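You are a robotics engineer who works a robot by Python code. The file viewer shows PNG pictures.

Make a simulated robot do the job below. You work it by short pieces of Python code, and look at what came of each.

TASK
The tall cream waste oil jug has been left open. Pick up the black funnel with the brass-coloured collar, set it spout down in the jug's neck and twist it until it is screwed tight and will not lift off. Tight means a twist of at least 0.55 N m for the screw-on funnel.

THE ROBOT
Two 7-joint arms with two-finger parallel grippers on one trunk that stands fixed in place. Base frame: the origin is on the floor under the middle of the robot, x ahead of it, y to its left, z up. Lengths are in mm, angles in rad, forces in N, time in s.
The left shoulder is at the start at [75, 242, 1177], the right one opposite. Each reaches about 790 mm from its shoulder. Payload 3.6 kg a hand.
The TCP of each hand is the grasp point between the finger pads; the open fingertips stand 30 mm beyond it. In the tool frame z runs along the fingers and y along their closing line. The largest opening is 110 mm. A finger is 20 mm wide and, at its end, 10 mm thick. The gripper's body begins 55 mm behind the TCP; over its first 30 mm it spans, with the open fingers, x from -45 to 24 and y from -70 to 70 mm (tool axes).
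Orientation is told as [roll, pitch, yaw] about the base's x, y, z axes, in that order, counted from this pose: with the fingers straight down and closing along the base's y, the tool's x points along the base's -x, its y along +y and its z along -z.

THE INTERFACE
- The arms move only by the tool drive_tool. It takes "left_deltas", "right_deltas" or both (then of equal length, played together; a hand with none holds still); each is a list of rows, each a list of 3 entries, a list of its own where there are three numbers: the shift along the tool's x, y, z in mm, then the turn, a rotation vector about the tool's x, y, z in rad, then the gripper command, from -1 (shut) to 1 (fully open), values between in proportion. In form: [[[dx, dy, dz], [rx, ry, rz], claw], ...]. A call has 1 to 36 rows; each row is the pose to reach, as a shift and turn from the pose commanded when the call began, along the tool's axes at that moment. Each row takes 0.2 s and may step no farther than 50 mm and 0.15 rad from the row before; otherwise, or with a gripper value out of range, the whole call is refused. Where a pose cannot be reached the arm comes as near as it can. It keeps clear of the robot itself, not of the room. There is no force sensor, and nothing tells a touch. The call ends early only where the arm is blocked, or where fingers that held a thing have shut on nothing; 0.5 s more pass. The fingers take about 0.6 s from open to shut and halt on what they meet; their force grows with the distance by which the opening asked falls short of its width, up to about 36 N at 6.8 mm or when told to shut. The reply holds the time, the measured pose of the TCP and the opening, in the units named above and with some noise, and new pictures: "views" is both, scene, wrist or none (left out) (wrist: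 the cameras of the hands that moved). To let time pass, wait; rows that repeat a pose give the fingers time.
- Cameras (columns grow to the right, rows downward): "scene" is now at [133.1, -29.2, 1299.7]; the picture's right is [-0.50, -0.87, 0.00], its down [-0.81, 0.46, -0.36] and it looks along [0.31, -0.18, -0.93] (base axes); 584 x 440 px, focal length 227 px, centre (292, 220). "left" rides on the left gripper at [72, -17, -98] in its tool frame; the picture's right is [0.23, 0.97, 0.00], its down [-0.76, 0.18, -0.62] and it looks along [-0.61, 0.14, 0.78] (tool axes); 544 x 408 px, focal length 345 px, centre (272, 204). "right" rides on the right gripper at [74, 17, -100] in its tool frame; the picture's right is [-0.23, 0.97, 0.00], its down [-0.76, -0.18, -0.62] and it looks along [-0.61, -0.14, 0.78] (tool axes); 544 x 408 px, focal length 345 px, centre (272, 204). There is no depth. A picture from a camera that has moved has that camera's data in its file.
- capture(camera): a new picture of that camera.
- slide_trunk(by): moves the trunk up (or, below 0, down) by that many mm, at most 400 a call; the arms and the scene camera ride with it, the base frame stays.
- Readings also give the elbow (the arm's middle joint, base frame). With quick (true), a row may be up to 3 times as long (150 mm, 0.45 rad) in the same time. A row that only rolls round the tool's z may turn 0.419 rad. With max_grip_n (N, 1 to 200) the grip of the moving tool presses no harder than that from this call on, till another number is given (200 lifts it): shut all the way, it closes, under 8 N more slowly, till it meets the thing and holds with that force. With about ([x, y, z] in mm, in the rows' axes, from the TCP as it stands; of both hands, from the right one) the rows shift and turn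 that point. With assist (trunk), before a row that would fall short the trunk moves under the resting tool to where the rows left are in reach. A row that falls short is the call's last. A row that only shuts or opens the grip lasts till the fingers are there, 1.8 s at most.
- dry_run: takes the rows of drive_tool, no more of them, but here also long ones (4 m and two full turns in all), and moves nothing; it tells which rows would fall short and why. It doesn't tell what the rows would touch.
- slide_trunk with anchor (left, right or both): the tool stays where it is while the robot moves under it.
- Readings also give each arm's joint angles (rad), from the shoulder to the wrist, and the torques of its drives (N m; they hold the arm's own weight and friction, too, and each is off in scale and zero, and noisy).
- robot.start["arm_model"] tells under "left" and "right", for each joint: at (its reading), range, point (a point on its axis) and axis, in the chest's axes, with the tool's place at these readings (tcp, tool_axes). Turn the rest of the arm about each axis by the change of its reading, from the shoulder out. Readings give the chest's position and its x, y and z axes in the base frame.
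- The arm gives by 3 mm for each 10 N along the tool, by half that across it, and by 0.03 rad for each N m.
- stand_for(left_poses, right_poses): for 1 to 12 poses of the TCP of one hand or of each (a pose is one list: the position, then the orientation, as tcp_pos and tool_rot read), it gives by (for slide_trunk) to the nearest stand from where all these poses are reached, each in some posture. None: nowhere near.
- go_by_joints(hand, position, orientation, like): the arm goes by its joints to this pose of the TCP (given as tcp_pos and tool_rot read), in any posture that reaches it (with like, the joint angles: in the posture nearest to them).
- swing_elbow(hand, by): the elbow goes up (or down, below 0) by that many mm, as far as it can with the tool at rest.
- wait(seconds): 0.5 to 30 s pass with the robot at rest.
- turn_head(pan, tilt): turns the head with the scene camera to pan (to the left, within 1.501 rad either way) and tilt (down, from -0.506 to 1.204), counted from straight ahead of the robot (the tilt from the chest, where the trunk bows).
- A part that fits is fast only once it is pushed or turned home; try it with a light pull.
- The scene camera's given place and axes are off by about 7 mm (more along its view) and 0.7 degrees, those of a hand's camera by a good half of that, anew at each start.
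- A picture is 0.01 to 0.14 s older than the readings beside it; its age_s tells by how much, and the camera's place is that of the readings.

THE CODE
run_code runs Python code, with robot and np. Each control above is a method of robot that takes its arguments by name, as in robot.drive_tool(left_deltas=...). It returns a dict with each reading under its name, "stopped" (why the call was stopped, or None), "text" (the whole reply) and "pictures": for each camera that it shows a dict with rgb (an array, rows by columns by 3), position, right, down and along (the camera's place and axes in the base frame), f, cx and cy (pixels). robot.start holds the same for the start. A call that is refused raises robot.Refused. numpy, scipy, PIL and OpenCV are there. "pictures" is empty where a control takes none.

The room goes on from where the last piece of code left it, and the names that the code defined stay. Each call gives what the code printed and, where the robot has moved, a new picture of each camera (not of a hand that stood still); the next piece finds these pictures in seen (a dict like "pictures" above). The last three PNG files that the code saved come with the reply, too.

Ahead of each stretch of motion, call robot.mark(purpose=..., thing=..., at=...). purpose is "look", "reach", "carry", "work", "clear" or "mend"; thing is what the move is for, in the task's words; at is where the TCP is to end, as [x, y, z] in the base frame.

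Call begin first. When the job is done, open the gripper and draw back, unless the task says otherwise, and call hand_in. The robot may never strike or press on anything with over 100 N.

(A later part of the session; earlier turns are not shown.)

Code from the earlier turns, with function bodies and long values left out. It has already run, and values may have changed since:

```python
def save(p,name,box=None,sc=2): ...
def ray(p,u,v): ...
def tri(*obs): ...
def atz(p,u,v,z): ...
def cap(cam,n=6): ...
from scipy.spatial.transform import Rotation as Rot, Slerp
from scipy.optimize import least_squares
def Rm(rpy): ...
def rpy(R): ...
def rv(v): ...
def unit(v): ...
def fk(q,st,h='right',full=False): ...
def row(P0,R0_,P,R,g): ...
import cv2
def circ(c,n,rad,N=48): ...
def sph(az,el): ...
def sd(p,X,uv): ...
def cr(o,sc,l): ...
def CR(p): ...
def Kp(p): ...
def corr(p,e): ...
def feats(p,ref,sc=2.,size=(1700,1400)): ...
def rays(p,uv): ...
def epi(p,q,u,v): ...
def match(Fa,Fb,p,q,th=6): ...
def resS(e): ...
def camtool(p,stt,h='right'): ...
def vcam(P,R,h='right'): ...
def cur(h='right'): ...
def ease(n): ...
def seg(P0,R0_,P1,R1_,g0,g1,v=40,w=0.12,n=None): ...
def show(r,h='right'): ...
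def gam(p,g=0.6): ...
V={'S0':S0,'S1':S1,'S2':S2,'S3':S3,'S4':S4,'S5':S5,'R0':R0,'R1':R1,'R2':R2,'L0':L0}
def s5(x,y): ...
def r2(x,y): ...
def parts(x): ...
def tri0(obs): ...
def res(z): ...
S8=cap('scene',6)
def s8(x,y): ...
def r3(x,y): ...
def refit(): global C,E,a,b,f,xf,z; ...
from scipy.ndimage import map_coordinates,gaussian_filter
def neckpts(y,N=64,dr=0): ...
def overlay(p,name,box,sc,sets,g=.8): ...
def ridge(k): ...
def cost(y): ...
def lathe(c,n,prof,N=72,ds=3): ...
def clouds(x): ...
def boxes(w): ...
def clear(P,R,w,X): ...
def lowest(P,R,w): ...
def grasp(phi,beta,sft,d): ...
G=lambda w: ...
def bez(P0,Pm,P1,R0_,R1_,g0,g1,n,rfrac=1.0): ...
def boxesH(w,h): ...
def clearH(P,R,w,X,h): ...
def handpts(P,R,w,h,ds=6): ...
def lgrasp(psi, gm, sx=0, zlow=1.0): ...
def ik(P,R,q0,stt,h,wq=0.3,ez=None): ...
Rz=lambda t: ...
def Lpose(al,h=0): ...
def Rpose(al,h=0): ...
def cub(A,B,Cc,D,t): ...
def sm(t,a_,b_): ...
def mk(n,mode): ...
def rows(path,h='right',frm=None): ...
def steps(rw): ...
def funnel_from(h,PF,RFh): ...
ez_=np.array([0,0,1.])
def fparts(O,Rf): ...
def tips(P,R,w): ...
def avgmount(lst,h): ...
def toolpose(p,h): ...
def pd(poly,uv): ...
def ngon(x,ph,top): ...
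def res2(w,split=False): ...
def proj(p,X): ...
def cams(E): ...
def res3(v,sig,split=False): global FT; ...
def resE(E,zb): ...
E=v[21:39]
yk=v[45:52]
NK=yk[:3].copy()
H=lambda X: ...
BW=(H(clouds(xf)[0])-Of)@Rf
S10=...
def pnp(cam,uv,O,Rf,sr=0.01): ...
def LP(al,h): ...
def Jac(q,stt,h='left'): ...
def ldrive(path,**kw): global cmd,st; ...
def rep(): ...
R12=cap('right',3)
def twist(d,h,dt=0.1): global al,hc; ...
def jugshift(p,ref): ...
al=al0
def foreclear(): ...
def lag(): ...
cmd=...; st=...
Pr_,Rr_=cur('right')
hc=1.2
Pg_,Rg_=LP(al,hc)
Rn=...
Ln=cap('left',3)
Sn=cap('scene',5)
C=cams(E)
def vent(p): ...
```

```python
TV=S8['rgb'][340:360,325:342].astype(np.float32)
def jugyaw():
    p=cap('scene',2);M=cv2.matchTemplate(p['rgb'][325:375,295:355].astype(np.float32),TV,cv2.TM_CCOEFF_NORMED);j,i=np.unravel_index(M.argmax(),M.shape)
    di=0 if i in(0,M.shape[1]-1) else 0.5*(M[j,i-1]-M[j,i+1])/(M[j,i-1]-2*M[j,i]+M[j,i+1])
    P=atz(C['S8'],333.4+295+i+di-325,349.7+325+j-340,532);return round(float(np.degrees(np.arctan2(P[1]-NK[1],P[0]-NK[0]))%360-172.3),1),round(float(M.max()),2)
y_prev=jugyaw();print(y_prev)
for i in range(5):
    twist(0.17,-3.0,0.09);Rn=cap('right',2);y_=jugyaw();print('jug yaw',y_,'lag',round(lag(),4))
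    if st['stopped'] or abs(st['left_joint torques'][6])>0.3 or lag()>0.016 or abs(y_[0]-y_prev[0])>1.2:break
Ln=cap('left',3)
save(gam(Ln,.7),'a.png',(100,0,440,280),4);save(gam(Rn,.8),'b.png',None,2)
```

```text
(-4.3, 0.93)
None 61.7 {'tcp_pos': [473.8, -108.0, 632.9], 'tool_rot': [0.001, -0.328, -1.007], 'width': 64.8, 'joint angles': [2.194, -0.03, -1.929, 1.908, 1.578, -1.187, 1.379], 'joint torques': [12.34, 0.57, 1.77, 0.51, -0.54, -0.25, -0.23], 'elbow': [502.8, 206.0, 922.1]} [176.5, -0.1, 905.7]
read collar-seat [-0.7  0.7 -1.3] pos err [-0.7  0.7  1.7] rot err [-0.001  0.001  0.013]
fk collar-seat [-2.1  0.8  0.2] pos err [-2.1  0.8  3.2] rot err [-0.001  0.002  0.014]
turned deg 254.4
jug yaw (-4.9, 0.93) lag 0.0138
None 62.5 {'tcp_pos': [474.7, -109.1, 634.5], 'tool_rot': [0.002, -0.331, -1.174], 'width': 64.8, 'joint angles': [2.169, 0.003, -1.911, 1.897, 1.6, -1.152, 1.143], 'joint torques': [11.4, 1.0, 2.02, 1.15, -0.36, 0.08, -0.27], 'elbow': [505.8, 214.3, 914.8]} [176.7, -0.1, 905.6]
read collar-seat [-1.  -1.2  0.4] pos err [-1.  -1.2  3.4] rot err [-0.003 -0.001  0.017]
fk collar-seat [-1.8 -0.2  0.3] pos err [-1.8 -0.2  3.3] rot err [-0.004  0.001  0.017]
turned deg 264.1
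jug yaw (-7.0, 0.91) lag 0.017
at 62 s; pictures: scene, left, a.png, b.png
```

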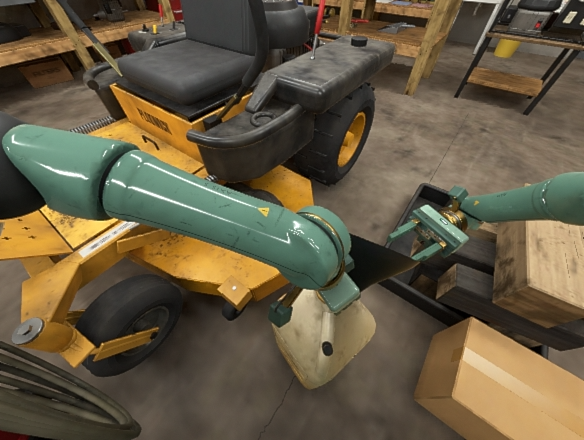

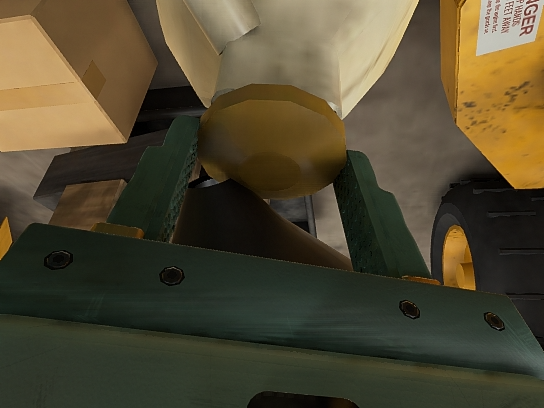

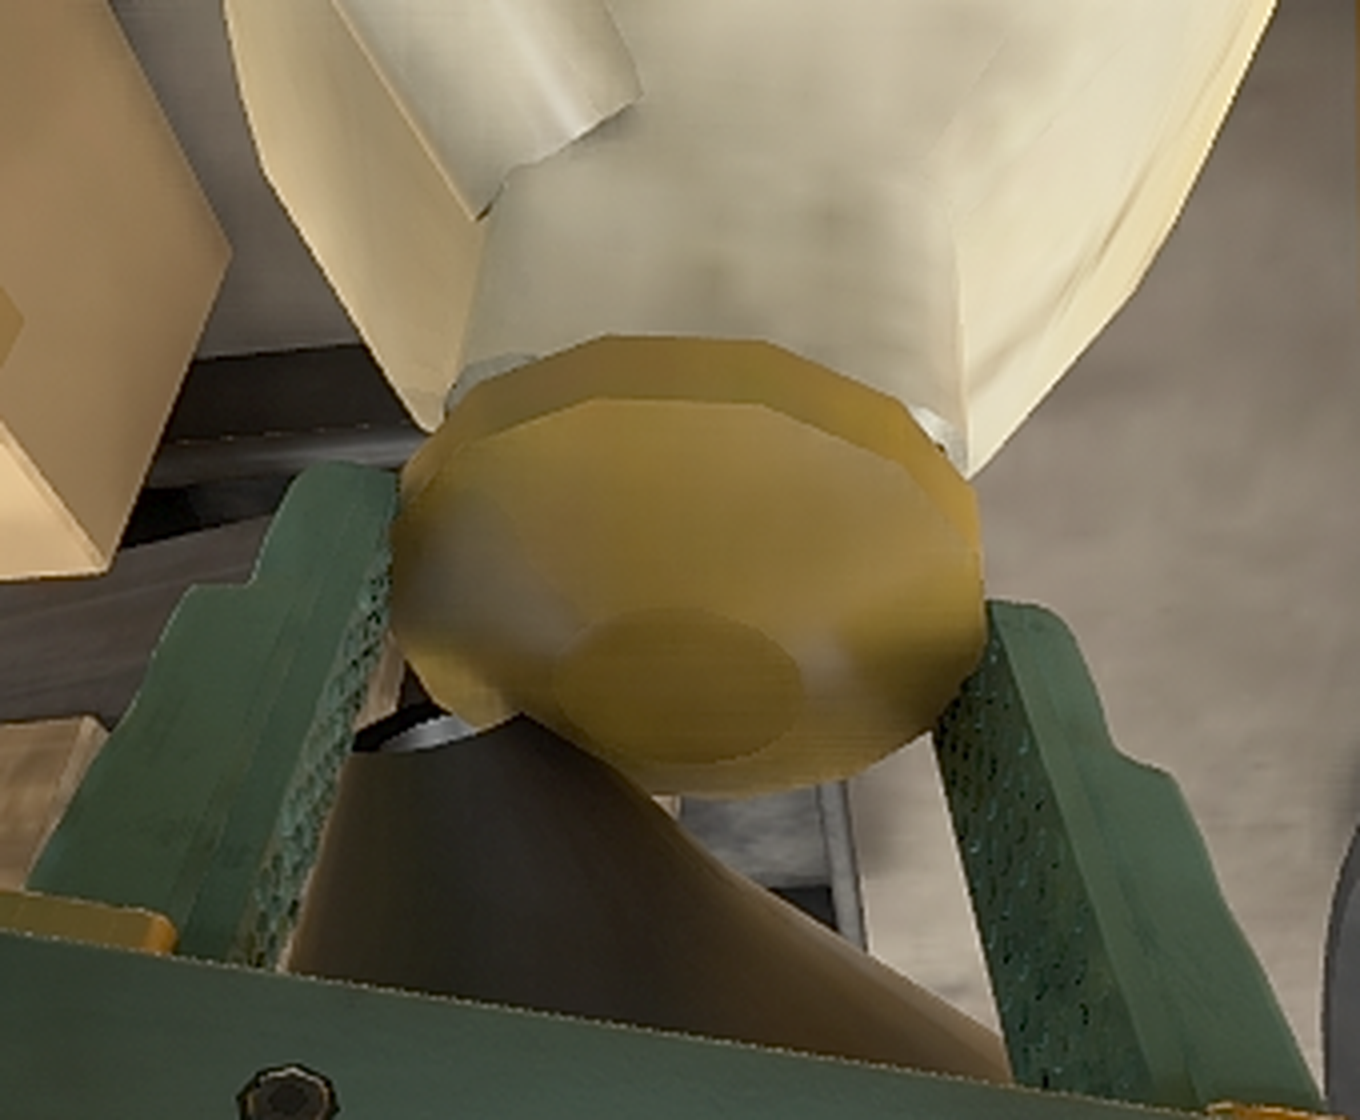

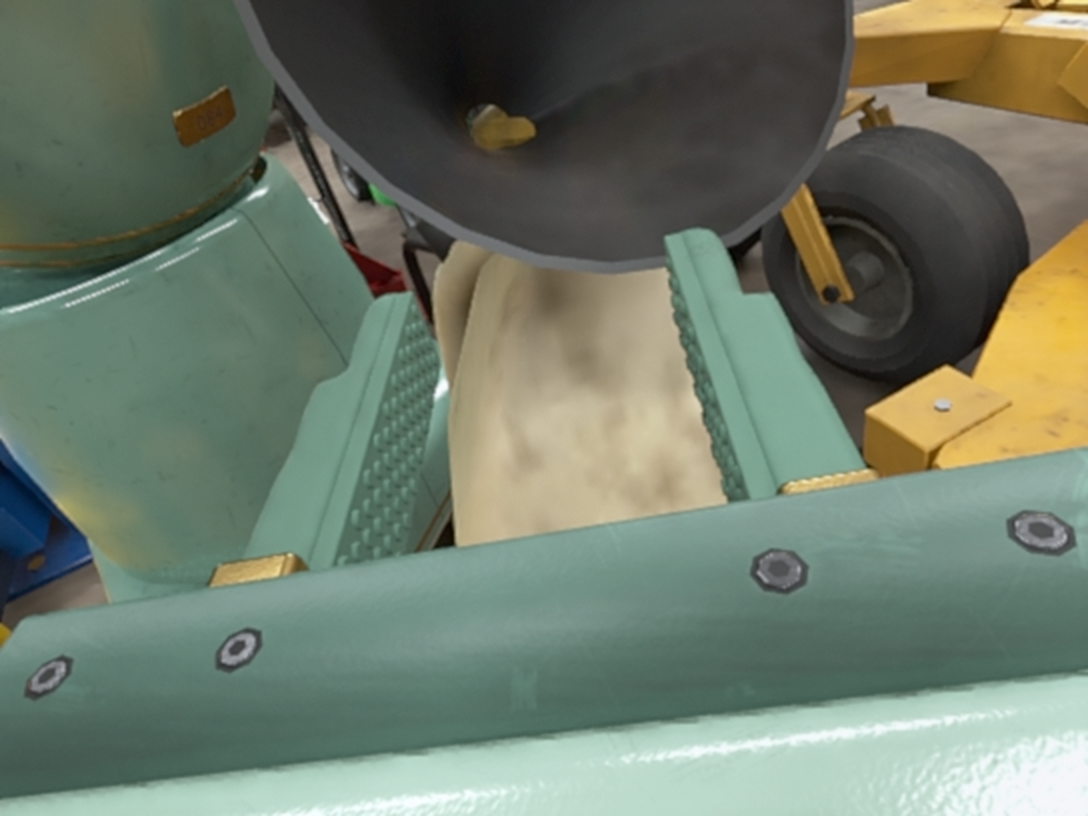

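```python
V.update(R12=R12);C=cams(E)
JO=[('R12',cr((190,60),4,[(190,315),(160,420),(135,520),(120,600),(128,720),(160,850)])),
('L4',cr((100,0),4,[(315,2),(345,100),(400,215),(1275,2),(1238,145),(1185,210),(1120,262),(1025,350)])),
('L8',cr((100,0),4,[(263,2),(280,100),(310,180),(390,270),(1210,2),(1170,130),(1127,222),(1020,335)])),
('S8',cr((255,260),5,[(325,42),(200,135),(90,245),(70,290),(85,350),(120,460),(200,570),(265,635),(300,648),(410,600),(500,490),(597,345),(602,290),(560,220)])),
('R0',np.array([(334,38),(359,1),(345,67),(370,112),(400,142)])),('R1',np.array([(343,55),(385,1),(357,92),(400,165)]))]
ZJ=np.array([0,380,420,470,520,550.])
def jug(p,dyaw=0,zs=None,N=96):
    W=np.r_[p[0],p[0],p[1:5]];zs=ZJ if zs is None else zs
    return np.vstack([neckpts([NK[0]+p[7],NK[1]+p[8],z_,yk[3]+dyaw,np.interp(z_,ZJ,W),np.interp(z_,ZJ,W)*p[6],p[5]],N) for z_ in zs])
def rj(p):
    X=jug(p);return np.concatenate([sd(C[k_],X,uv) for k_,uv in JO]+[p[7:9]/3])
o=least_squares(rj,[110,100,80,55,35,6,1,0,0],x_scale=[1]*5+[.1,.01,1,1],loss='soft_l1');pj=o.x;print(pj,o.fun.round(1))
Sn=cap('scene',4);V.update(Sn=Sn,Ln=Ln,Rn=Rn);C=cams(E)
X=jug(pj,np.radians(-7))
overlay(C['Sn'],'a.png',(250,250,400,410),7,[(X,'red')]);overlay(C['Ln'],'b.png',(100,0,460,200),4,[(X,'red')]);overlay(C['Rn'],'c.png',(150,80,450,300),4,[(X,'red')])
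```

```text
[112.417 107.981  78.032  58.357  43.102   5.781   0.991   0.884  -0.701] [ 0.6  1.3  1.3  0.1  0.4 -0.3 -0.5  0.4 -0.2 -1.   0.8 -0.7 -1.7 -0.6 -0.1  1.6  1.9 -1.9 -1.2  0.1  0.2  0.9  0.1 -0.8 -0.5  0.9 -0.  -0.5 -0.1
 -1.4 -1.   1.4  1.5  0.9 -0.3  0.7 -3.  -3.6  0.5  0.6 -0.6 -3.1 -5.8  1.9  3.   0.3 -0.2]
at 62 s; pictures: a.png, b.png, c.png
```

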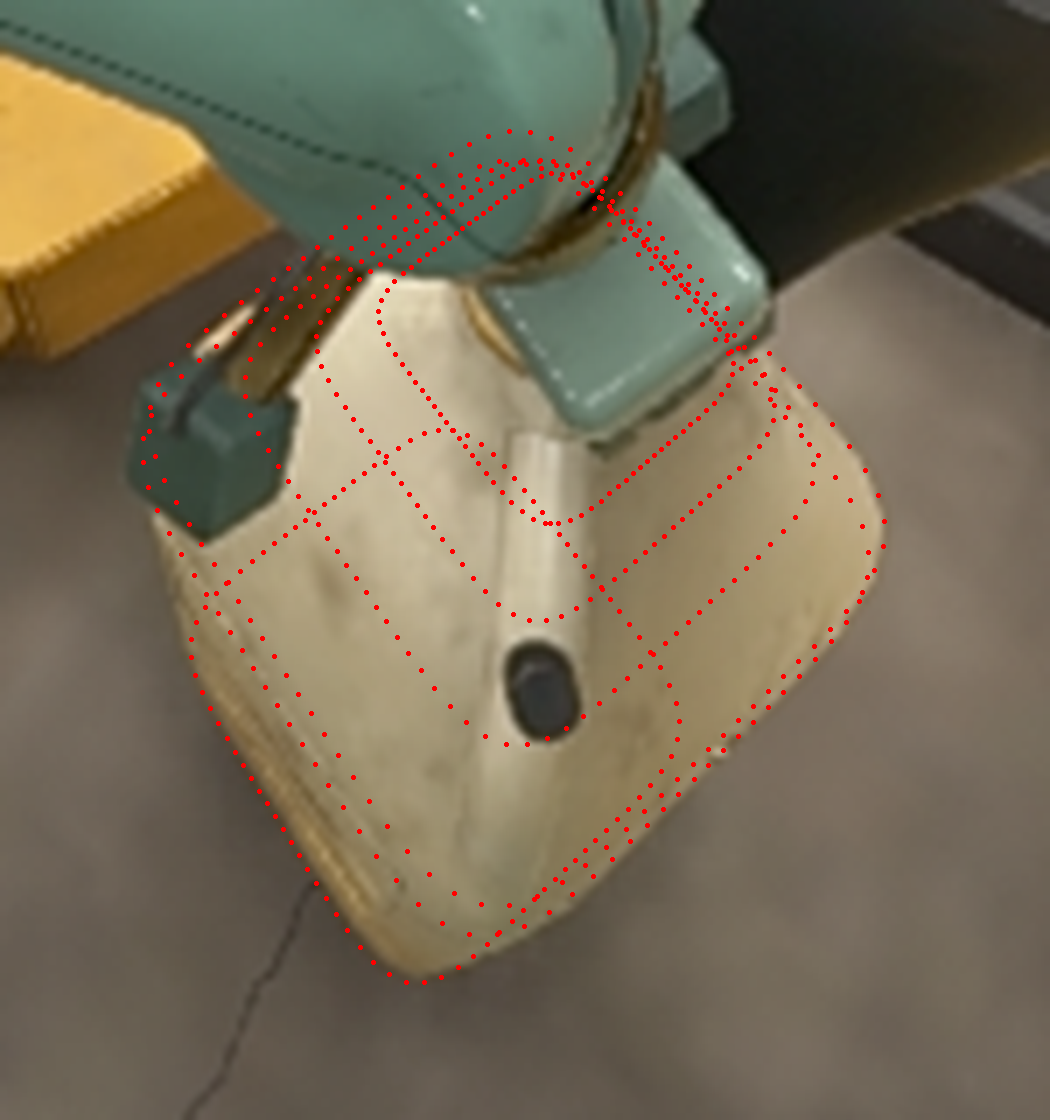

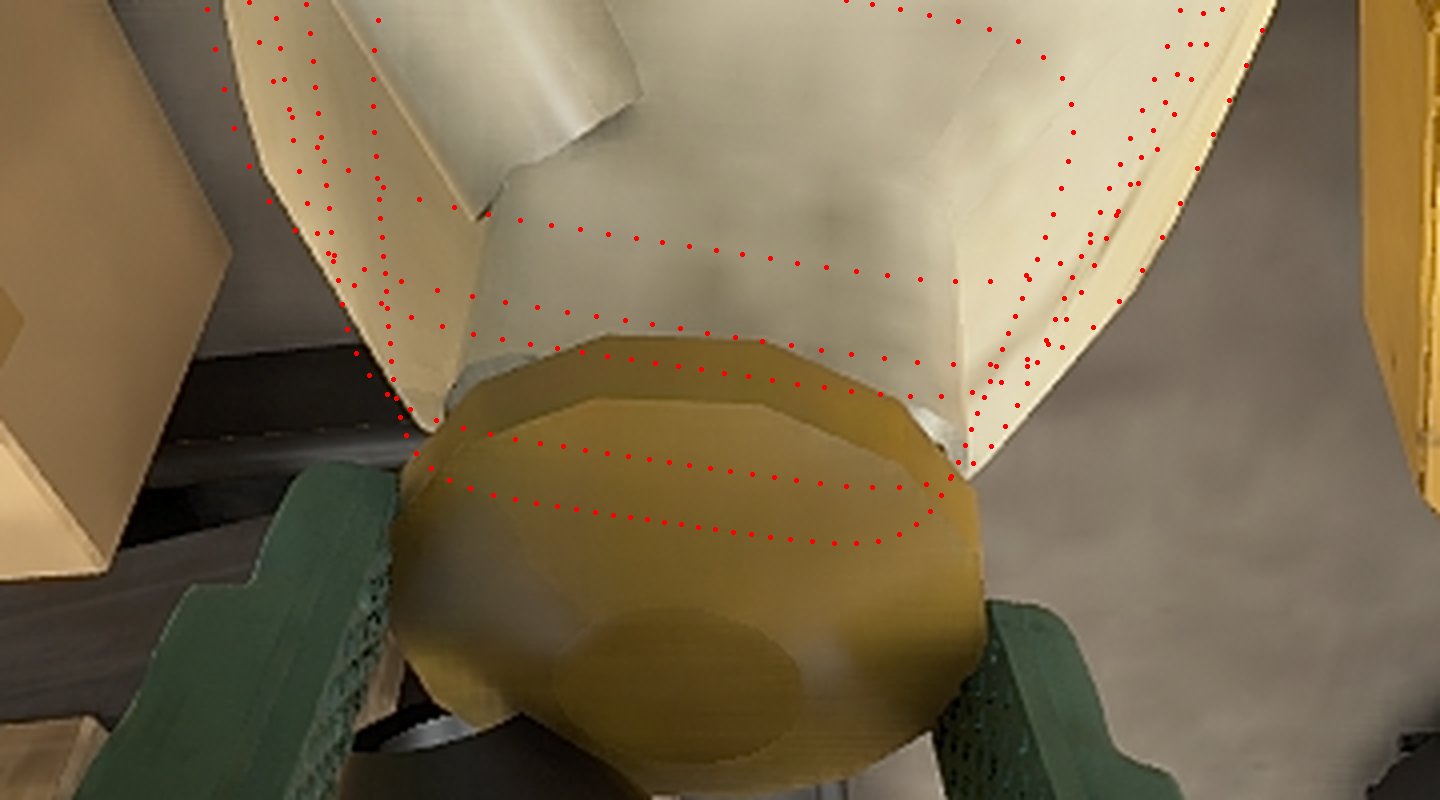

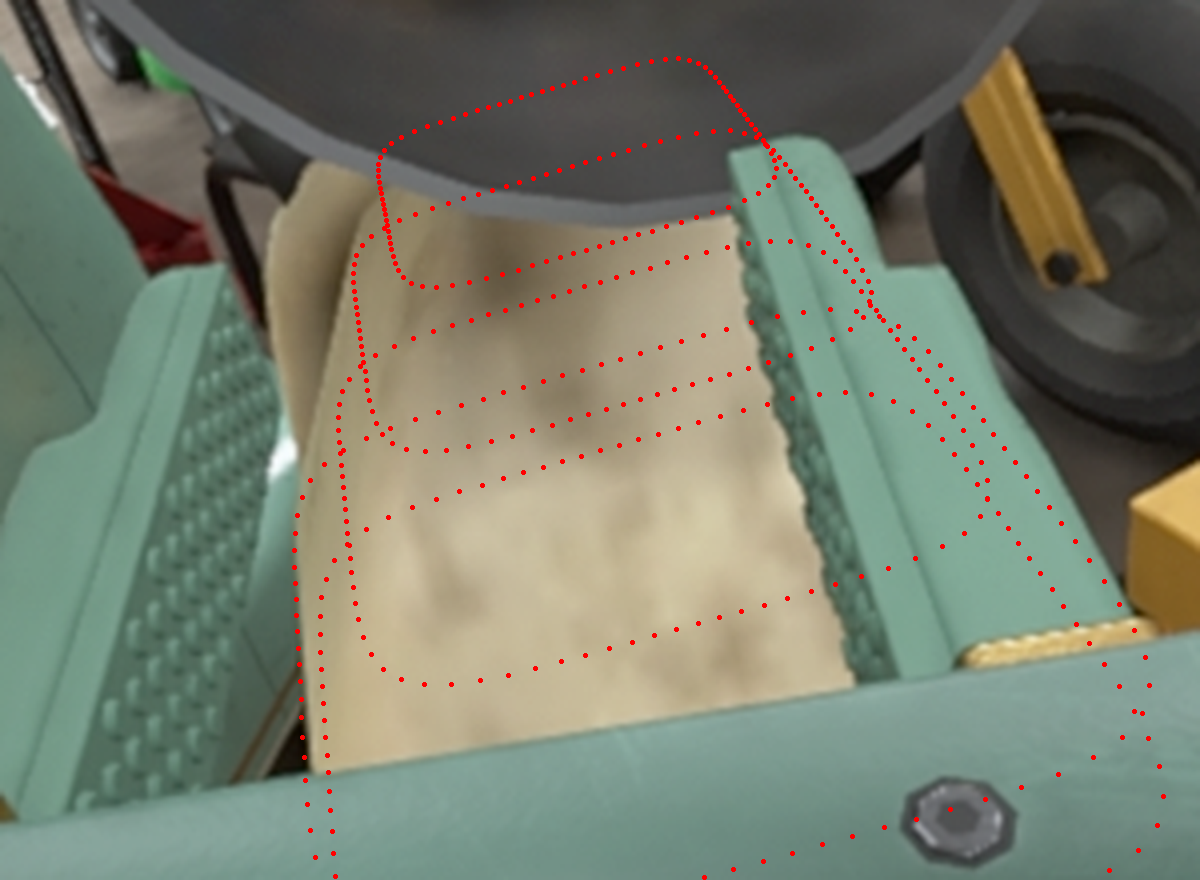

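```python
dy=np.radians(-7);azc=yk[3]+dy-3*np.pi/4;er=np.array([np.cos(azc),np.sin(azc),0]);print(np.degrees(azc))
pj2=pj.copy();pj2[2]=86;JX=jug(pj2,dy,np.arange(300,551,5.),180)
SW=np.vstack([BW[::9]@Rz(al-t).T+NK for t in np.arange(0,2.0,0.1)])
def brace(pit,zt,rt):
    zt_=-er*np.cos(pit)-ez_*np.sin(pit);xt=-er*np.sin(pit)+ez_*np.cos(pit);R=np.stack([xt,np.cross(zt_,xt),zt_],1)
    return np.r_[NK[:2],zt]+er*rt-R@[10,0,30],R
Pr0,Rr0=toolpose(Rn,'right')
for pit,zt in((0.45,405),(0.6,410),(0.75,410),(0.85,412)):
    Pb,Rb_=brace(pit,zt,108)
    path=bez(Pr0,Pb+er*90+[0,0,30],Pb,Rr0,Rb_,G(52),1,13,0.85)
    q=st['right_joint angles']
    for P,R,g in path:q,e,el=ik(P,R,q,st,'right')
    print(pit,Pb.round(),q.round(2),round(e),'jug',min(clearH(Pb,Rb_,110,JX,'right').values()),'bowl sweep',min(clearH(Pb,Rb_,110,SW,'right').values()),'on way',min(min(clearH(P,R,(g+1)*55,BW@Rz(al).T+NK,'right').values()) for P,R,g in path))
    print(robot.dry_run(right_deltas=rows(path,frm=(Pr0,Rr0)))['text'])
```

```text
-106.79773992687112
0.45 [ 437. -250.  409.] [-1.15  2.53 -0.    1.75 -1.43 -1.19  0.03] 58 jug 5.9 bowl sweep 74.6 on way 20.5
right hand would fall short: row 4, 5, 6, 7, 8, 9, 10, 11, 12, 13 (row 4: joint 1, 2 at its end (1 is at the shoulder); short by 12.0 mm and 0.035 rad; another posture of the arm reaches the last pose; with assist the robot looks for a place from which the rows are in reach)
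0.6 [ 437. -249.  419.] [-1.15  2.56 -0.    1.77 -1.37 -1.08 -0.06] 29 jug 6.3 bowl sweep 50.2 on way 20.4
right hand would fall short: row 6, 7, 8, 9, 10, 11, 12, 13 (row 6: joint 1 at its end (1 is at the shoulder); short by 11.0 mm and 0.035 rad; another posture of the arm reaches the last pose; with assist the robot looks for a place from which the rows are in reach)
0.75 [ 438. -247.  423.] [-1.15  2.57  0.04  1.81 -1.31 -0.91 -0.2 ] 7 jug 6.3 bowl sweep 27.3 on way 20.3
right hand would fall short: row 13 (row 13: joint 1, 2 at its end (1 is at the shoulder); short by 9.0 mm and 0.0 rad; another posture of the arm reaches the last pose; with assist the robot looks for a place from which the rows are in reach)
0.85 [ 438. -246.  428.] [-1.15  2.38  0.24  1.86 -1.42 -0.54 -0.42] 0 jug 6.7 bowl sweep 15.2 on way 20.2
every row is in reach
at 62 s; pictures: scene
```

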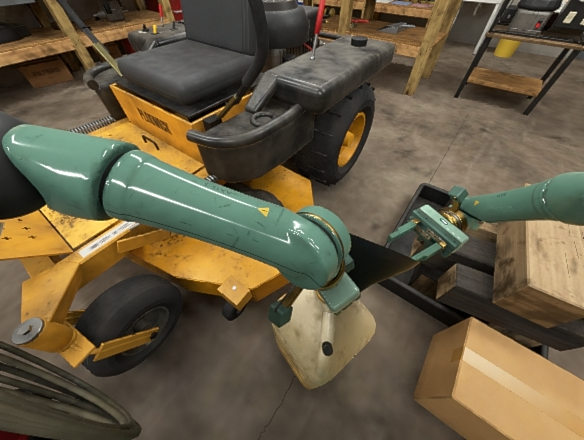

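```python
for pit in (0.8,0.83,0.86):
    Pb,Rb_=brace(pit,410,106)
    path=bez(Pr0,Pb+er*90+[0,0,25],Pb,Rr0,Rb_,G(52),1,14,0.85)+[(Pb,Rb_,G(82))]
    d=robot.dry_run(right_deltas=rows(path,frm=(Pr0,Rr0)));print(pit,d['text'])
    if 'short' not in d['text']:break
cj=[min(clearH(P,R,(g+1)*55,JX,'right').values()) for P,R,g in path[:-1]];print(cj,min(clearH(Pb,Rb_,110,SW,'right').values()))
if 'short' not in d['text'] and min(cj)>3:
    robot.mark(purpose='reach',thing='the waste oil jug, to steady it against turning',at=Pb.round().tolist())
    st=robot.drive_tool(right_deltas=rows(path,frm=(Pr0,Rr0)),max_grip_n=12);show(st);rep();print(jugyaw())
    Rn=cap('right',3);save(gam(Rn,.9),'a.png',None,2)
```

```text
0.8 every row is in reach
[126.3, 116.2, 104.1, 91.3, 78.9, 68.8, 58.4, 47.6, 38.1, 29.9, 22.0, 16.0, 9.9, 5.0] 20.1
None 67.6 {'tcp_pos': [439.6, -244.4, 425.0], 'tool_rot': [0.007, 0.775, -1.862], 'width': 81.7, 'joint angles': [-1.161, 2.47, 0.15, 1.822, -1.374, -0.731, -0.302], 'joint torques': [9.65, 0.01, 1.21, 0.82, -0.28, -0.52, 0.09], 'elbow': [436.8, -431.3, 840.6]} [178.1, -0.8, 904.6]
None 67.6 {'tcp_pos': [474.7, -109.0, 634.4], 'tool_rot': [0.0, -0.333, -1.175], 'width': 64.8, 'joint angles': [2.173, 0.005, -1.909, 1.901, 1.6, -1.152, 1.143], 'joint torques': [11.6, 1.05, 1.71, 1.01, -0.13, -0.16, -0.25], 'elbow': [506.9, 214.0, 912.9]} [178.1, -0.8, 904.6]
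read collar-seat [-1.  -1.2  0.3] pos err [-1.  -1.2  3.3] rot err [-0.006 -0.     0.015]
fk collar-seat [-0.7 -0.8  0.6] pos err [-0.7 -0.8  3.6] rot err [-0.006 -0.001  0.015]
(-6.9, 0.89)
at 68 s; pictures: scene, right, a.png
```

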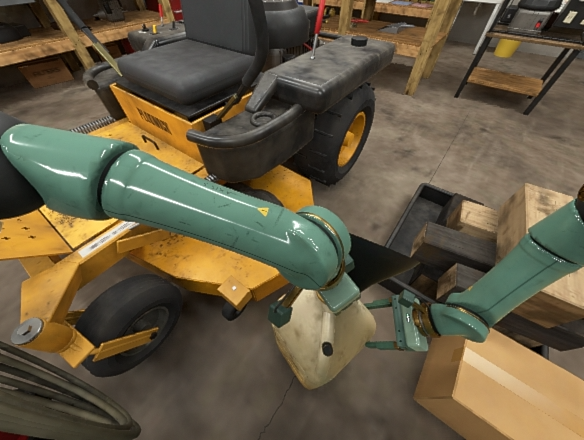

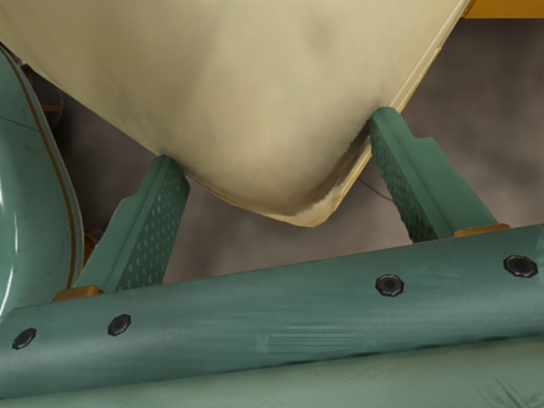

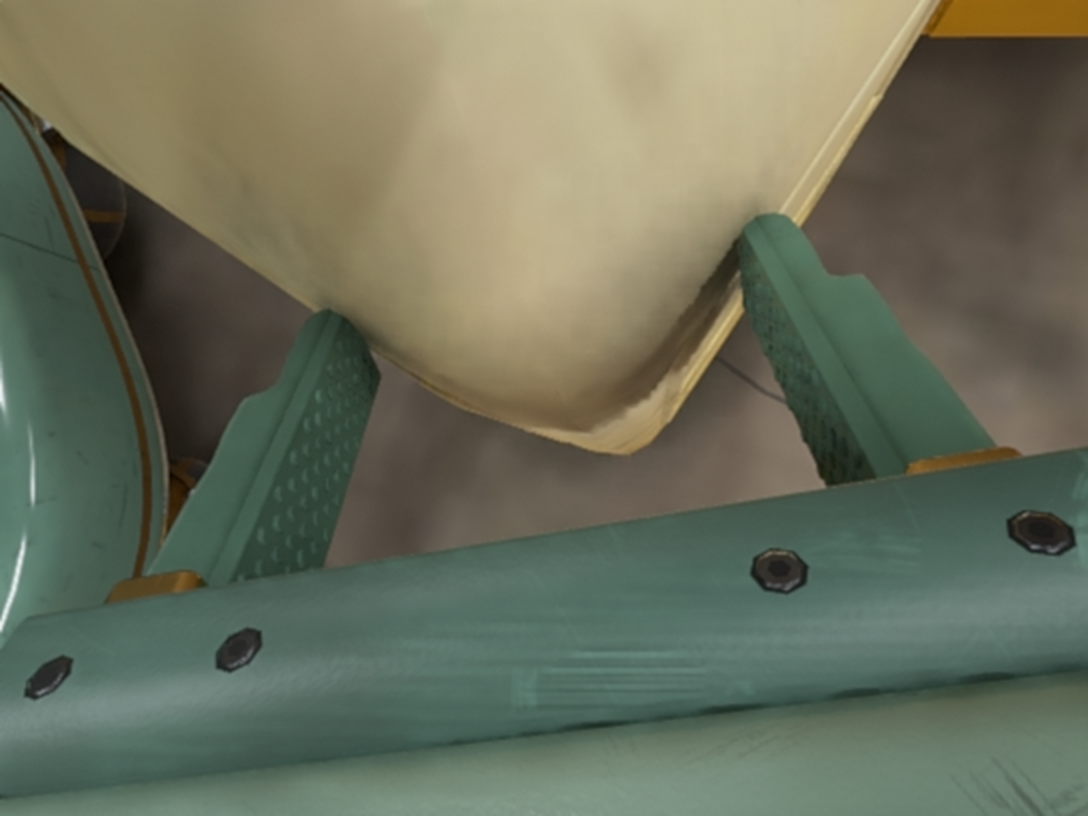

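```python
robot.mark(purpose='work',thing="twist the black funnel tight in the jug's neck",at=LP(al-0.6,0)[0].round().tolist())
y_prev=jugyaw();Rc0=Rn
for i in range(3):
    twist(0.15,-1.5,0.08);y_=jugyaw();print('jug yaw',y_,'lag',round(lag(),4));show(st)
    if st['stopped'] or abs(st['left_joint torques'][6])>0.6 or lag()>0.04 or abs(y_[0]-y_prev[0])>3:break
Ln=cap('left',3);Rn=cap('right',3)
save(gam(Ln,.7),'a.png',(100,0,440,280),4);save(gam(Rn,.9),'b.png',None,2)
```

```text
None 68.3 {'tcp_pos': [477.7, -107.4, 633.7], 'tool_rot': [0.0, -0.333, -1.321], 'width': 64.8, 'joint angles': [2.15, 0.03, -1.89, 1.88, 1.644, -1.133, 0.925], 'joint torques': [11.53, -0.85, 2.94, 2.89, 0.15, 0.32, -0.35], 'elbow': [508.3, 221.3, 905.9]} [178.3, -0.7, 904.5]
read collar-seat [ 0.7 -0.1 -0.4] pos err [ 0.7 -0.1  1.1] rot err [-0.006  0.001  0.019]
fk collar-seat [ 0.4 -0.8  0.6] pos err [ 0.4 -0.8  2.1] rot err [-0.007  0.002  0.021]
turned deg 272.7
jug yaw (-14.5, 0.83) lag 0.0202
None 68.3 {'tcp_pos': [438.0, -244.6, 423.8], 'tool_rot': [0.002, 0.776, -1.86], 'width': 82.0, 'joint angles': [-1.161, 2.471, 0.147, 1.824, -1.381, -0.731, -0.298], 'joint torques': [11.93, 0.19, 1.9, 0.06, 0.11, -0.8, 0.19], 'elbow': [436.8, -431.3, 840.6]} [178.3, -0.7, 904.5]
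at 68 s; pictures: scene, left, a.png, b.png
```

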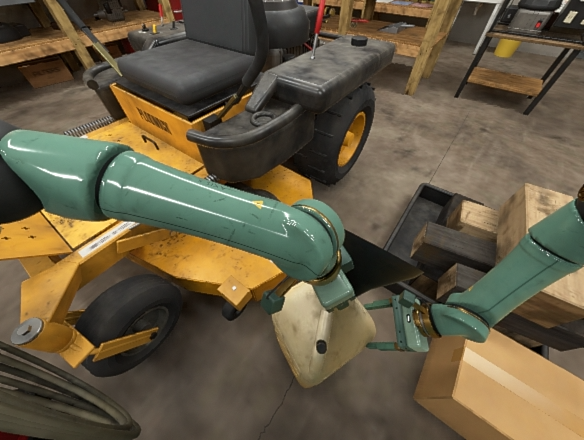

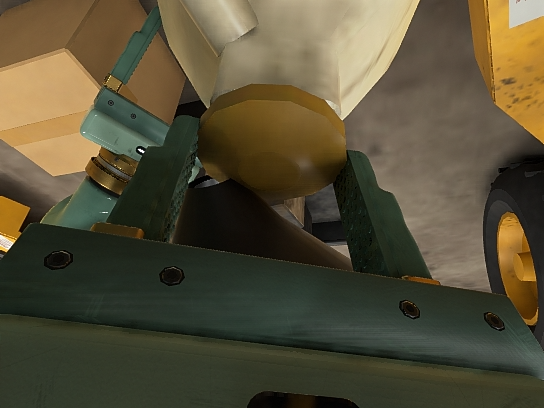

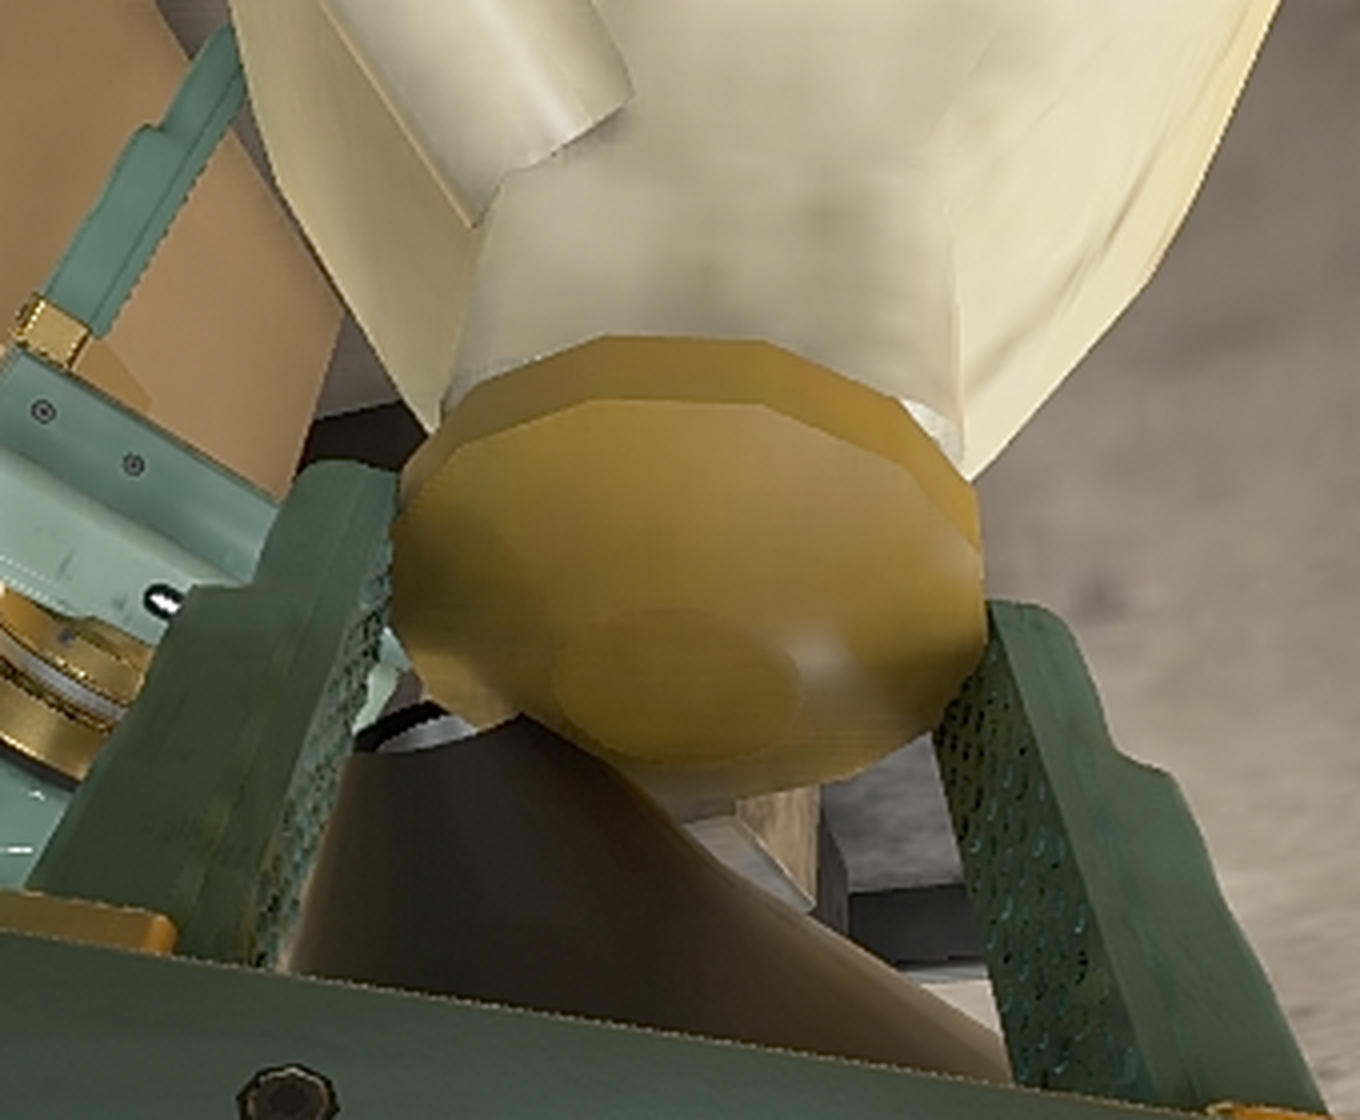

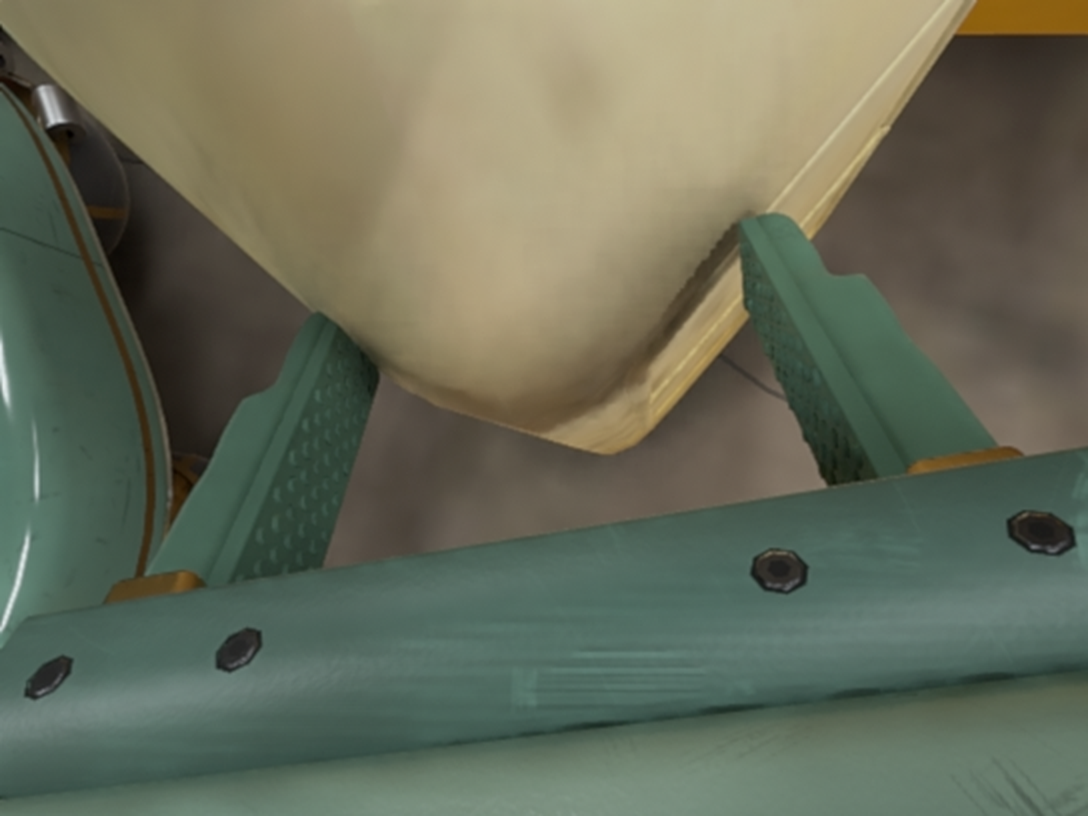

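```python
def JacP(q,stt,h,pt):
    P,R=fk(q,stt,h);J=np.zeros((6,7))
    for i in range(7):
        qq=np.array(q,float);qq[i]+=1e-5;P2,R2_=fk(qq,stt,h);J[:3,i]=(P2+R2_@pt-P-R@pt)/1e-5/1000;J[3:,i]=Rot.from_matrix(R2_@np.linalg.inv(R)).as_rotvec()/1e-5
    return J
W=1/np.array([.5,.5,.35,.35,.12,.12,.05])
J=JacP(st['right_joint angles'],st,'right',np.array([10,-41,30]))
dt=np.array(st['right_joint torques'])-[9.65,0.01,1.21,0.82,-0.28,-0.52,0.09]
Fr=np.linalg.lstsq(J[:3].T*W[:,None],dt*W,rcond=None)[0];print('right on jug',Fr,J[:3].T@Fr-dt)
J=Jac(st['left_joint angles'],st);dt=np.array(st['left_joint torques'])-[11.5,1.02,1.86,1.08,-0.25,-0.04,-0.26]
print('left change',np.linalg.lstsq(J[[0,1,2,5]].T*W[:,None],dt*W,rcond=None)[0])
Sn=cap('scene',4);V.update(Sn=Sn,Ln=Ln,Rn=Rn,Rc0=Rc0);C=cams(E)
zs=np.array([0,380,400,420,470.])
overlay(C['Sn'],'a.png',(250,250,420,410),7,[(jug(pj,np.radians(-14.5),zs),'red')])
overlay(C['Rc0'],'b.png',(0,0,544,300),3,[(jug(pj,np.radians(-7),zs,200),'red'),(tips(*toolpose(Rc0,'right'),86),'blue')])
overlay(C['Rn'],'c.png',(0,0,544,300),3,[(jug(pj,np.radians(-14.5),zs,200),'red'),(tips(*toolpose(Rn,'right'),86),'blue')])
```

```text
right on jug [ 2.999 -0.783  1.602] [-0.486 -0.486  0.197 -0.24  -0.069 -0.07  -0.02 ]
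left change [-3.457  0.423  3.175 -0.127]
at 68 s; pictures: a.png, b.png, c.png
```

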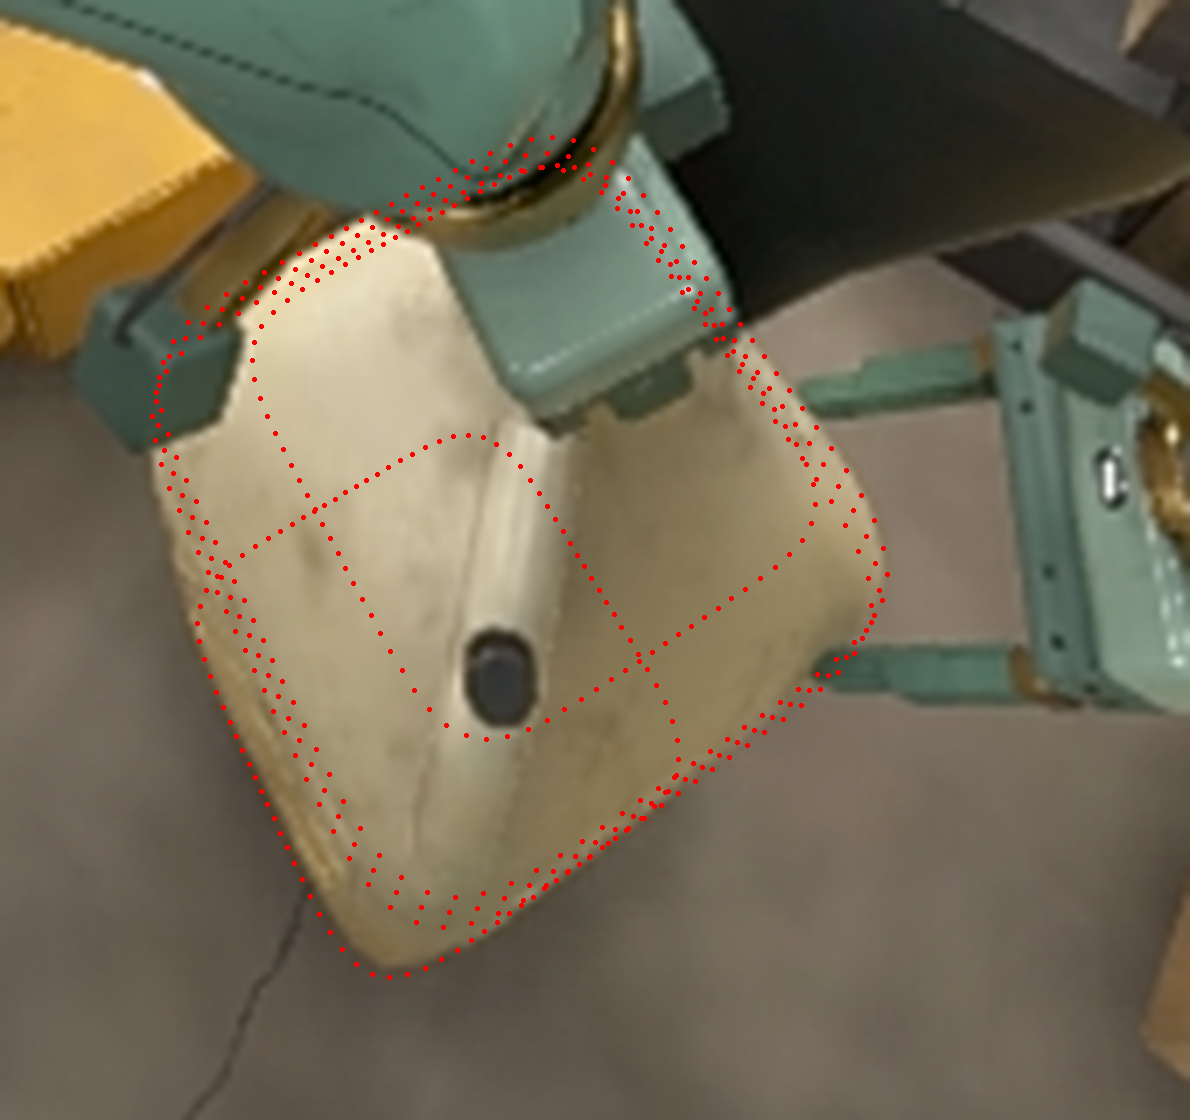

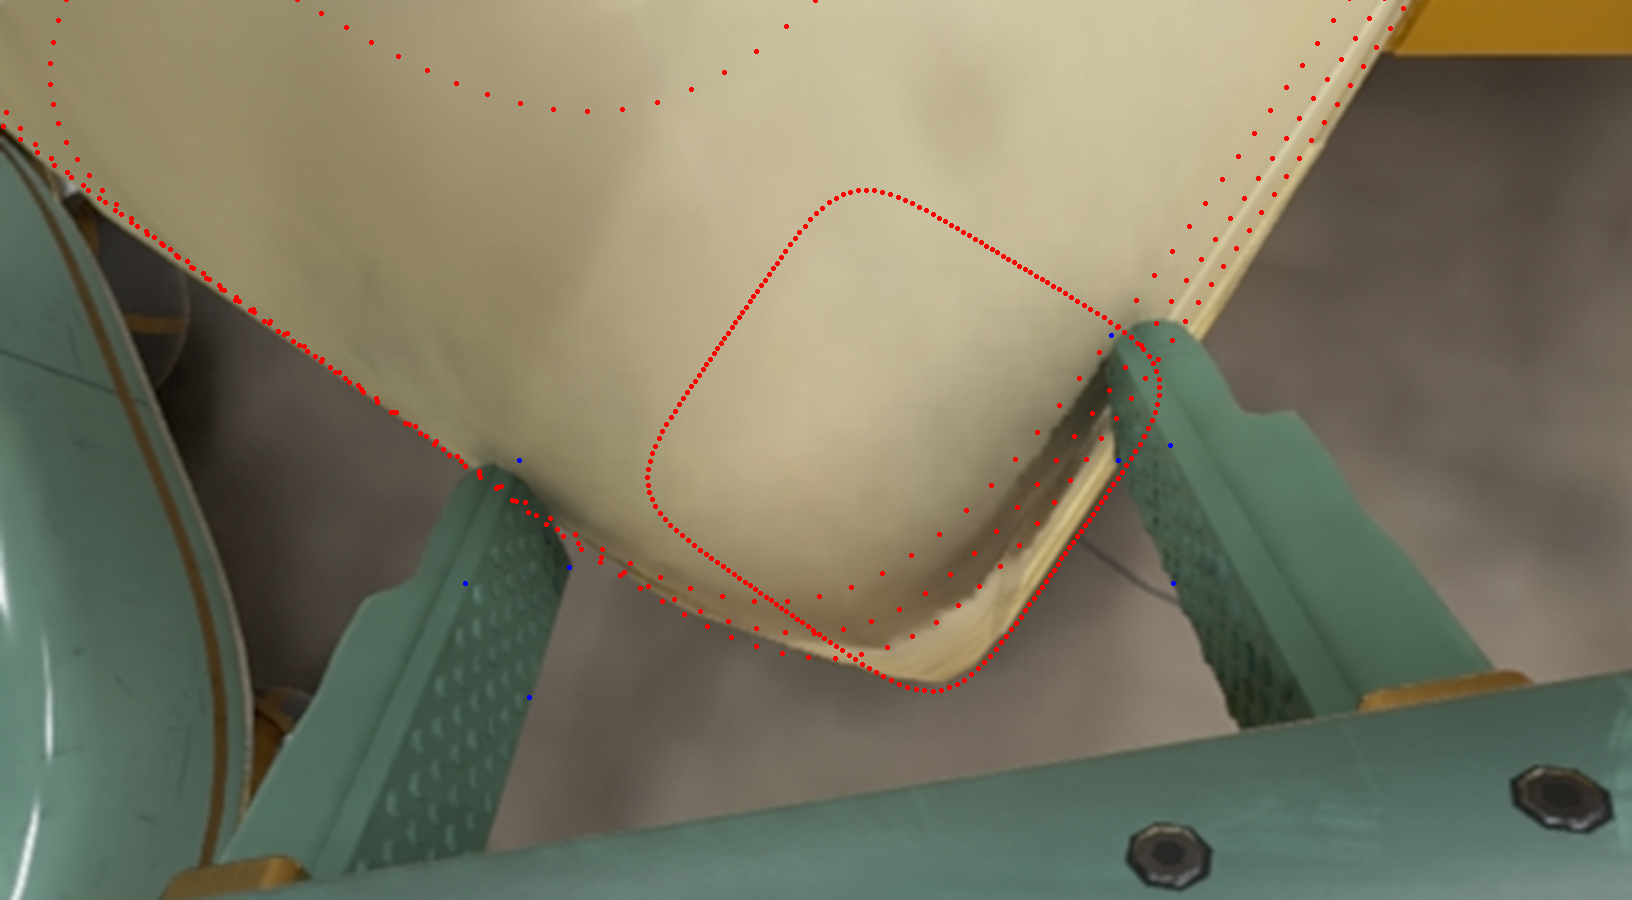

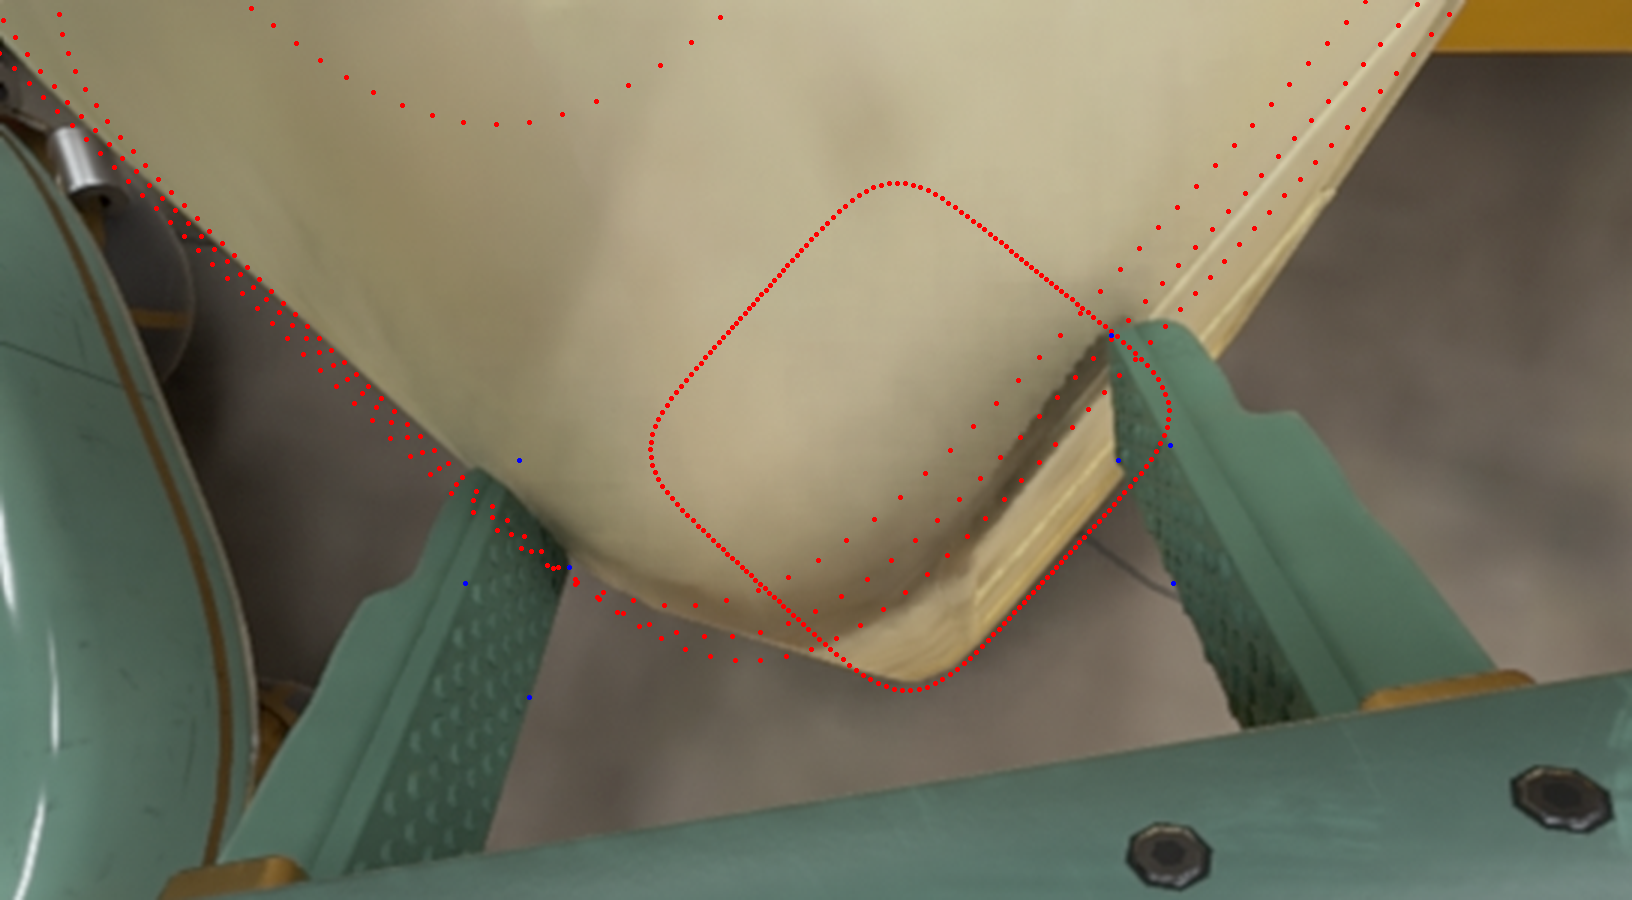

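```python
robot.mark(purpose='work',thing='hold the waste oil jug against turning',at=st['right_tcp_pos'])
st=robot.drive_tool(right_deltas=[[[0,0,0],[0,0,0],G(68)]],max_grip_n=15);show(st);rep();print(jugyaw(),lag())
robot.mark(purpose='work',thing="twist the black funnel tight in the jug's neck",at=LP(al-0.1,0)[0].round().tolist())
if abs(st['left_joint torques'][6])<0.7:
    twist(0.04,-3.0,0.02);print('jug yaw',jugyaw(),'lag',round(lag(),4));show(st)
Ln=cap('left',3);Rn=cap('right',3)
save(gam(Ln,.7),'a.png',(100,0,440,280),4);save(gam(Rn,.9),'b.png',None,2)
```

```text
None 69.3 {'tcp_pos': [435.1, -245.7, 424.4], 'tool_rot': [0.002, 0.767, -1.851], 'width': 69.9, 'joint angles': [-1.155, 2.473, 0.138, 1.829, -1.384, -0.724, -0.307], 'joint torques': [14.18, 0.76, 4.16, -1.03, 0.57, -1.27, 0.23], 'elbow': [438.8, -431.4, 840.5]} [178.1, -0.8, 904.6]
None 69.3 {'tcp_pos': [478.2, -107.1, 633.7], 'tool_rot': [0.0, -0.333, -1.319], 'width': 64.8, 'joint angles': [2.15, 0.031, -1.89, 1.88, 1.644, -1.133, 0.923], 'joint torques': [11.64, -1.74, 3.03, 3.09, 0.54, 0.46, -0.43], 'elbow': [506.1, 221.5, 906.6]} [178.1, -0.8, 904.6]
read collar-seat [ 1.3  0.2 -0.4] pos err [1.3 0.2 1.1] rot err [-0.006  0.001  0.021]
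fk collar-seat [ 0.6 -0.7  0.8] pos err [ 0.6 -0.7  2.3] rot err [-0.006  0.001  0.02 ]
(-14.6, 0.84) 0.020667447295498166
None 70.3 {'tcp_pos': [478.2, -106.5, 634.5], 'tool_rot': [0.0, -0.333, -1.344], 'width': 64.8, 'joint angles': [2.145, 0.035, -1.887, 1.874, 1.653, -1.131, 0.883], 'joint torques': [10.85, -1.94, 2.35, 3.59, 0.47, 0.5, -0.67], 'elbow': [504.5, 220.6, 903.1]} [178.0, -0.7, 904.7]
read collar-seat [1.  0.8 0.4] pos err [1.  0.8 3.4] rot err [-0.006  0.001  0.036]
fk collar-seat [ 1.3 -0.5  0.6] pos err [ 1.3 -0.5  3.6] rot err [-0.006  0.001  0.035]
turned deg 275.0
jug yaw (-14.7, 0.84) lag 0.0358
None 70.3 {'tcp_pos': [435.0, -245.9, 424.7], 'tool_rot': [-0.004, 0.77, -1.85], 'width': 67.8, 'joint angles': [-1.154, 2.475, 0.136, 1.827, -1.393, -0.726, -0.295], 'joint torques': [13.95, 1.05, 4.74, -1.01, 0.71, -1.41, 0.25], 'elbow': [438.4, -430.9, 841.2]} [178.0, -0.7, 904.7]
at 70 s; pictures: scene, right, a.png, b.png
```

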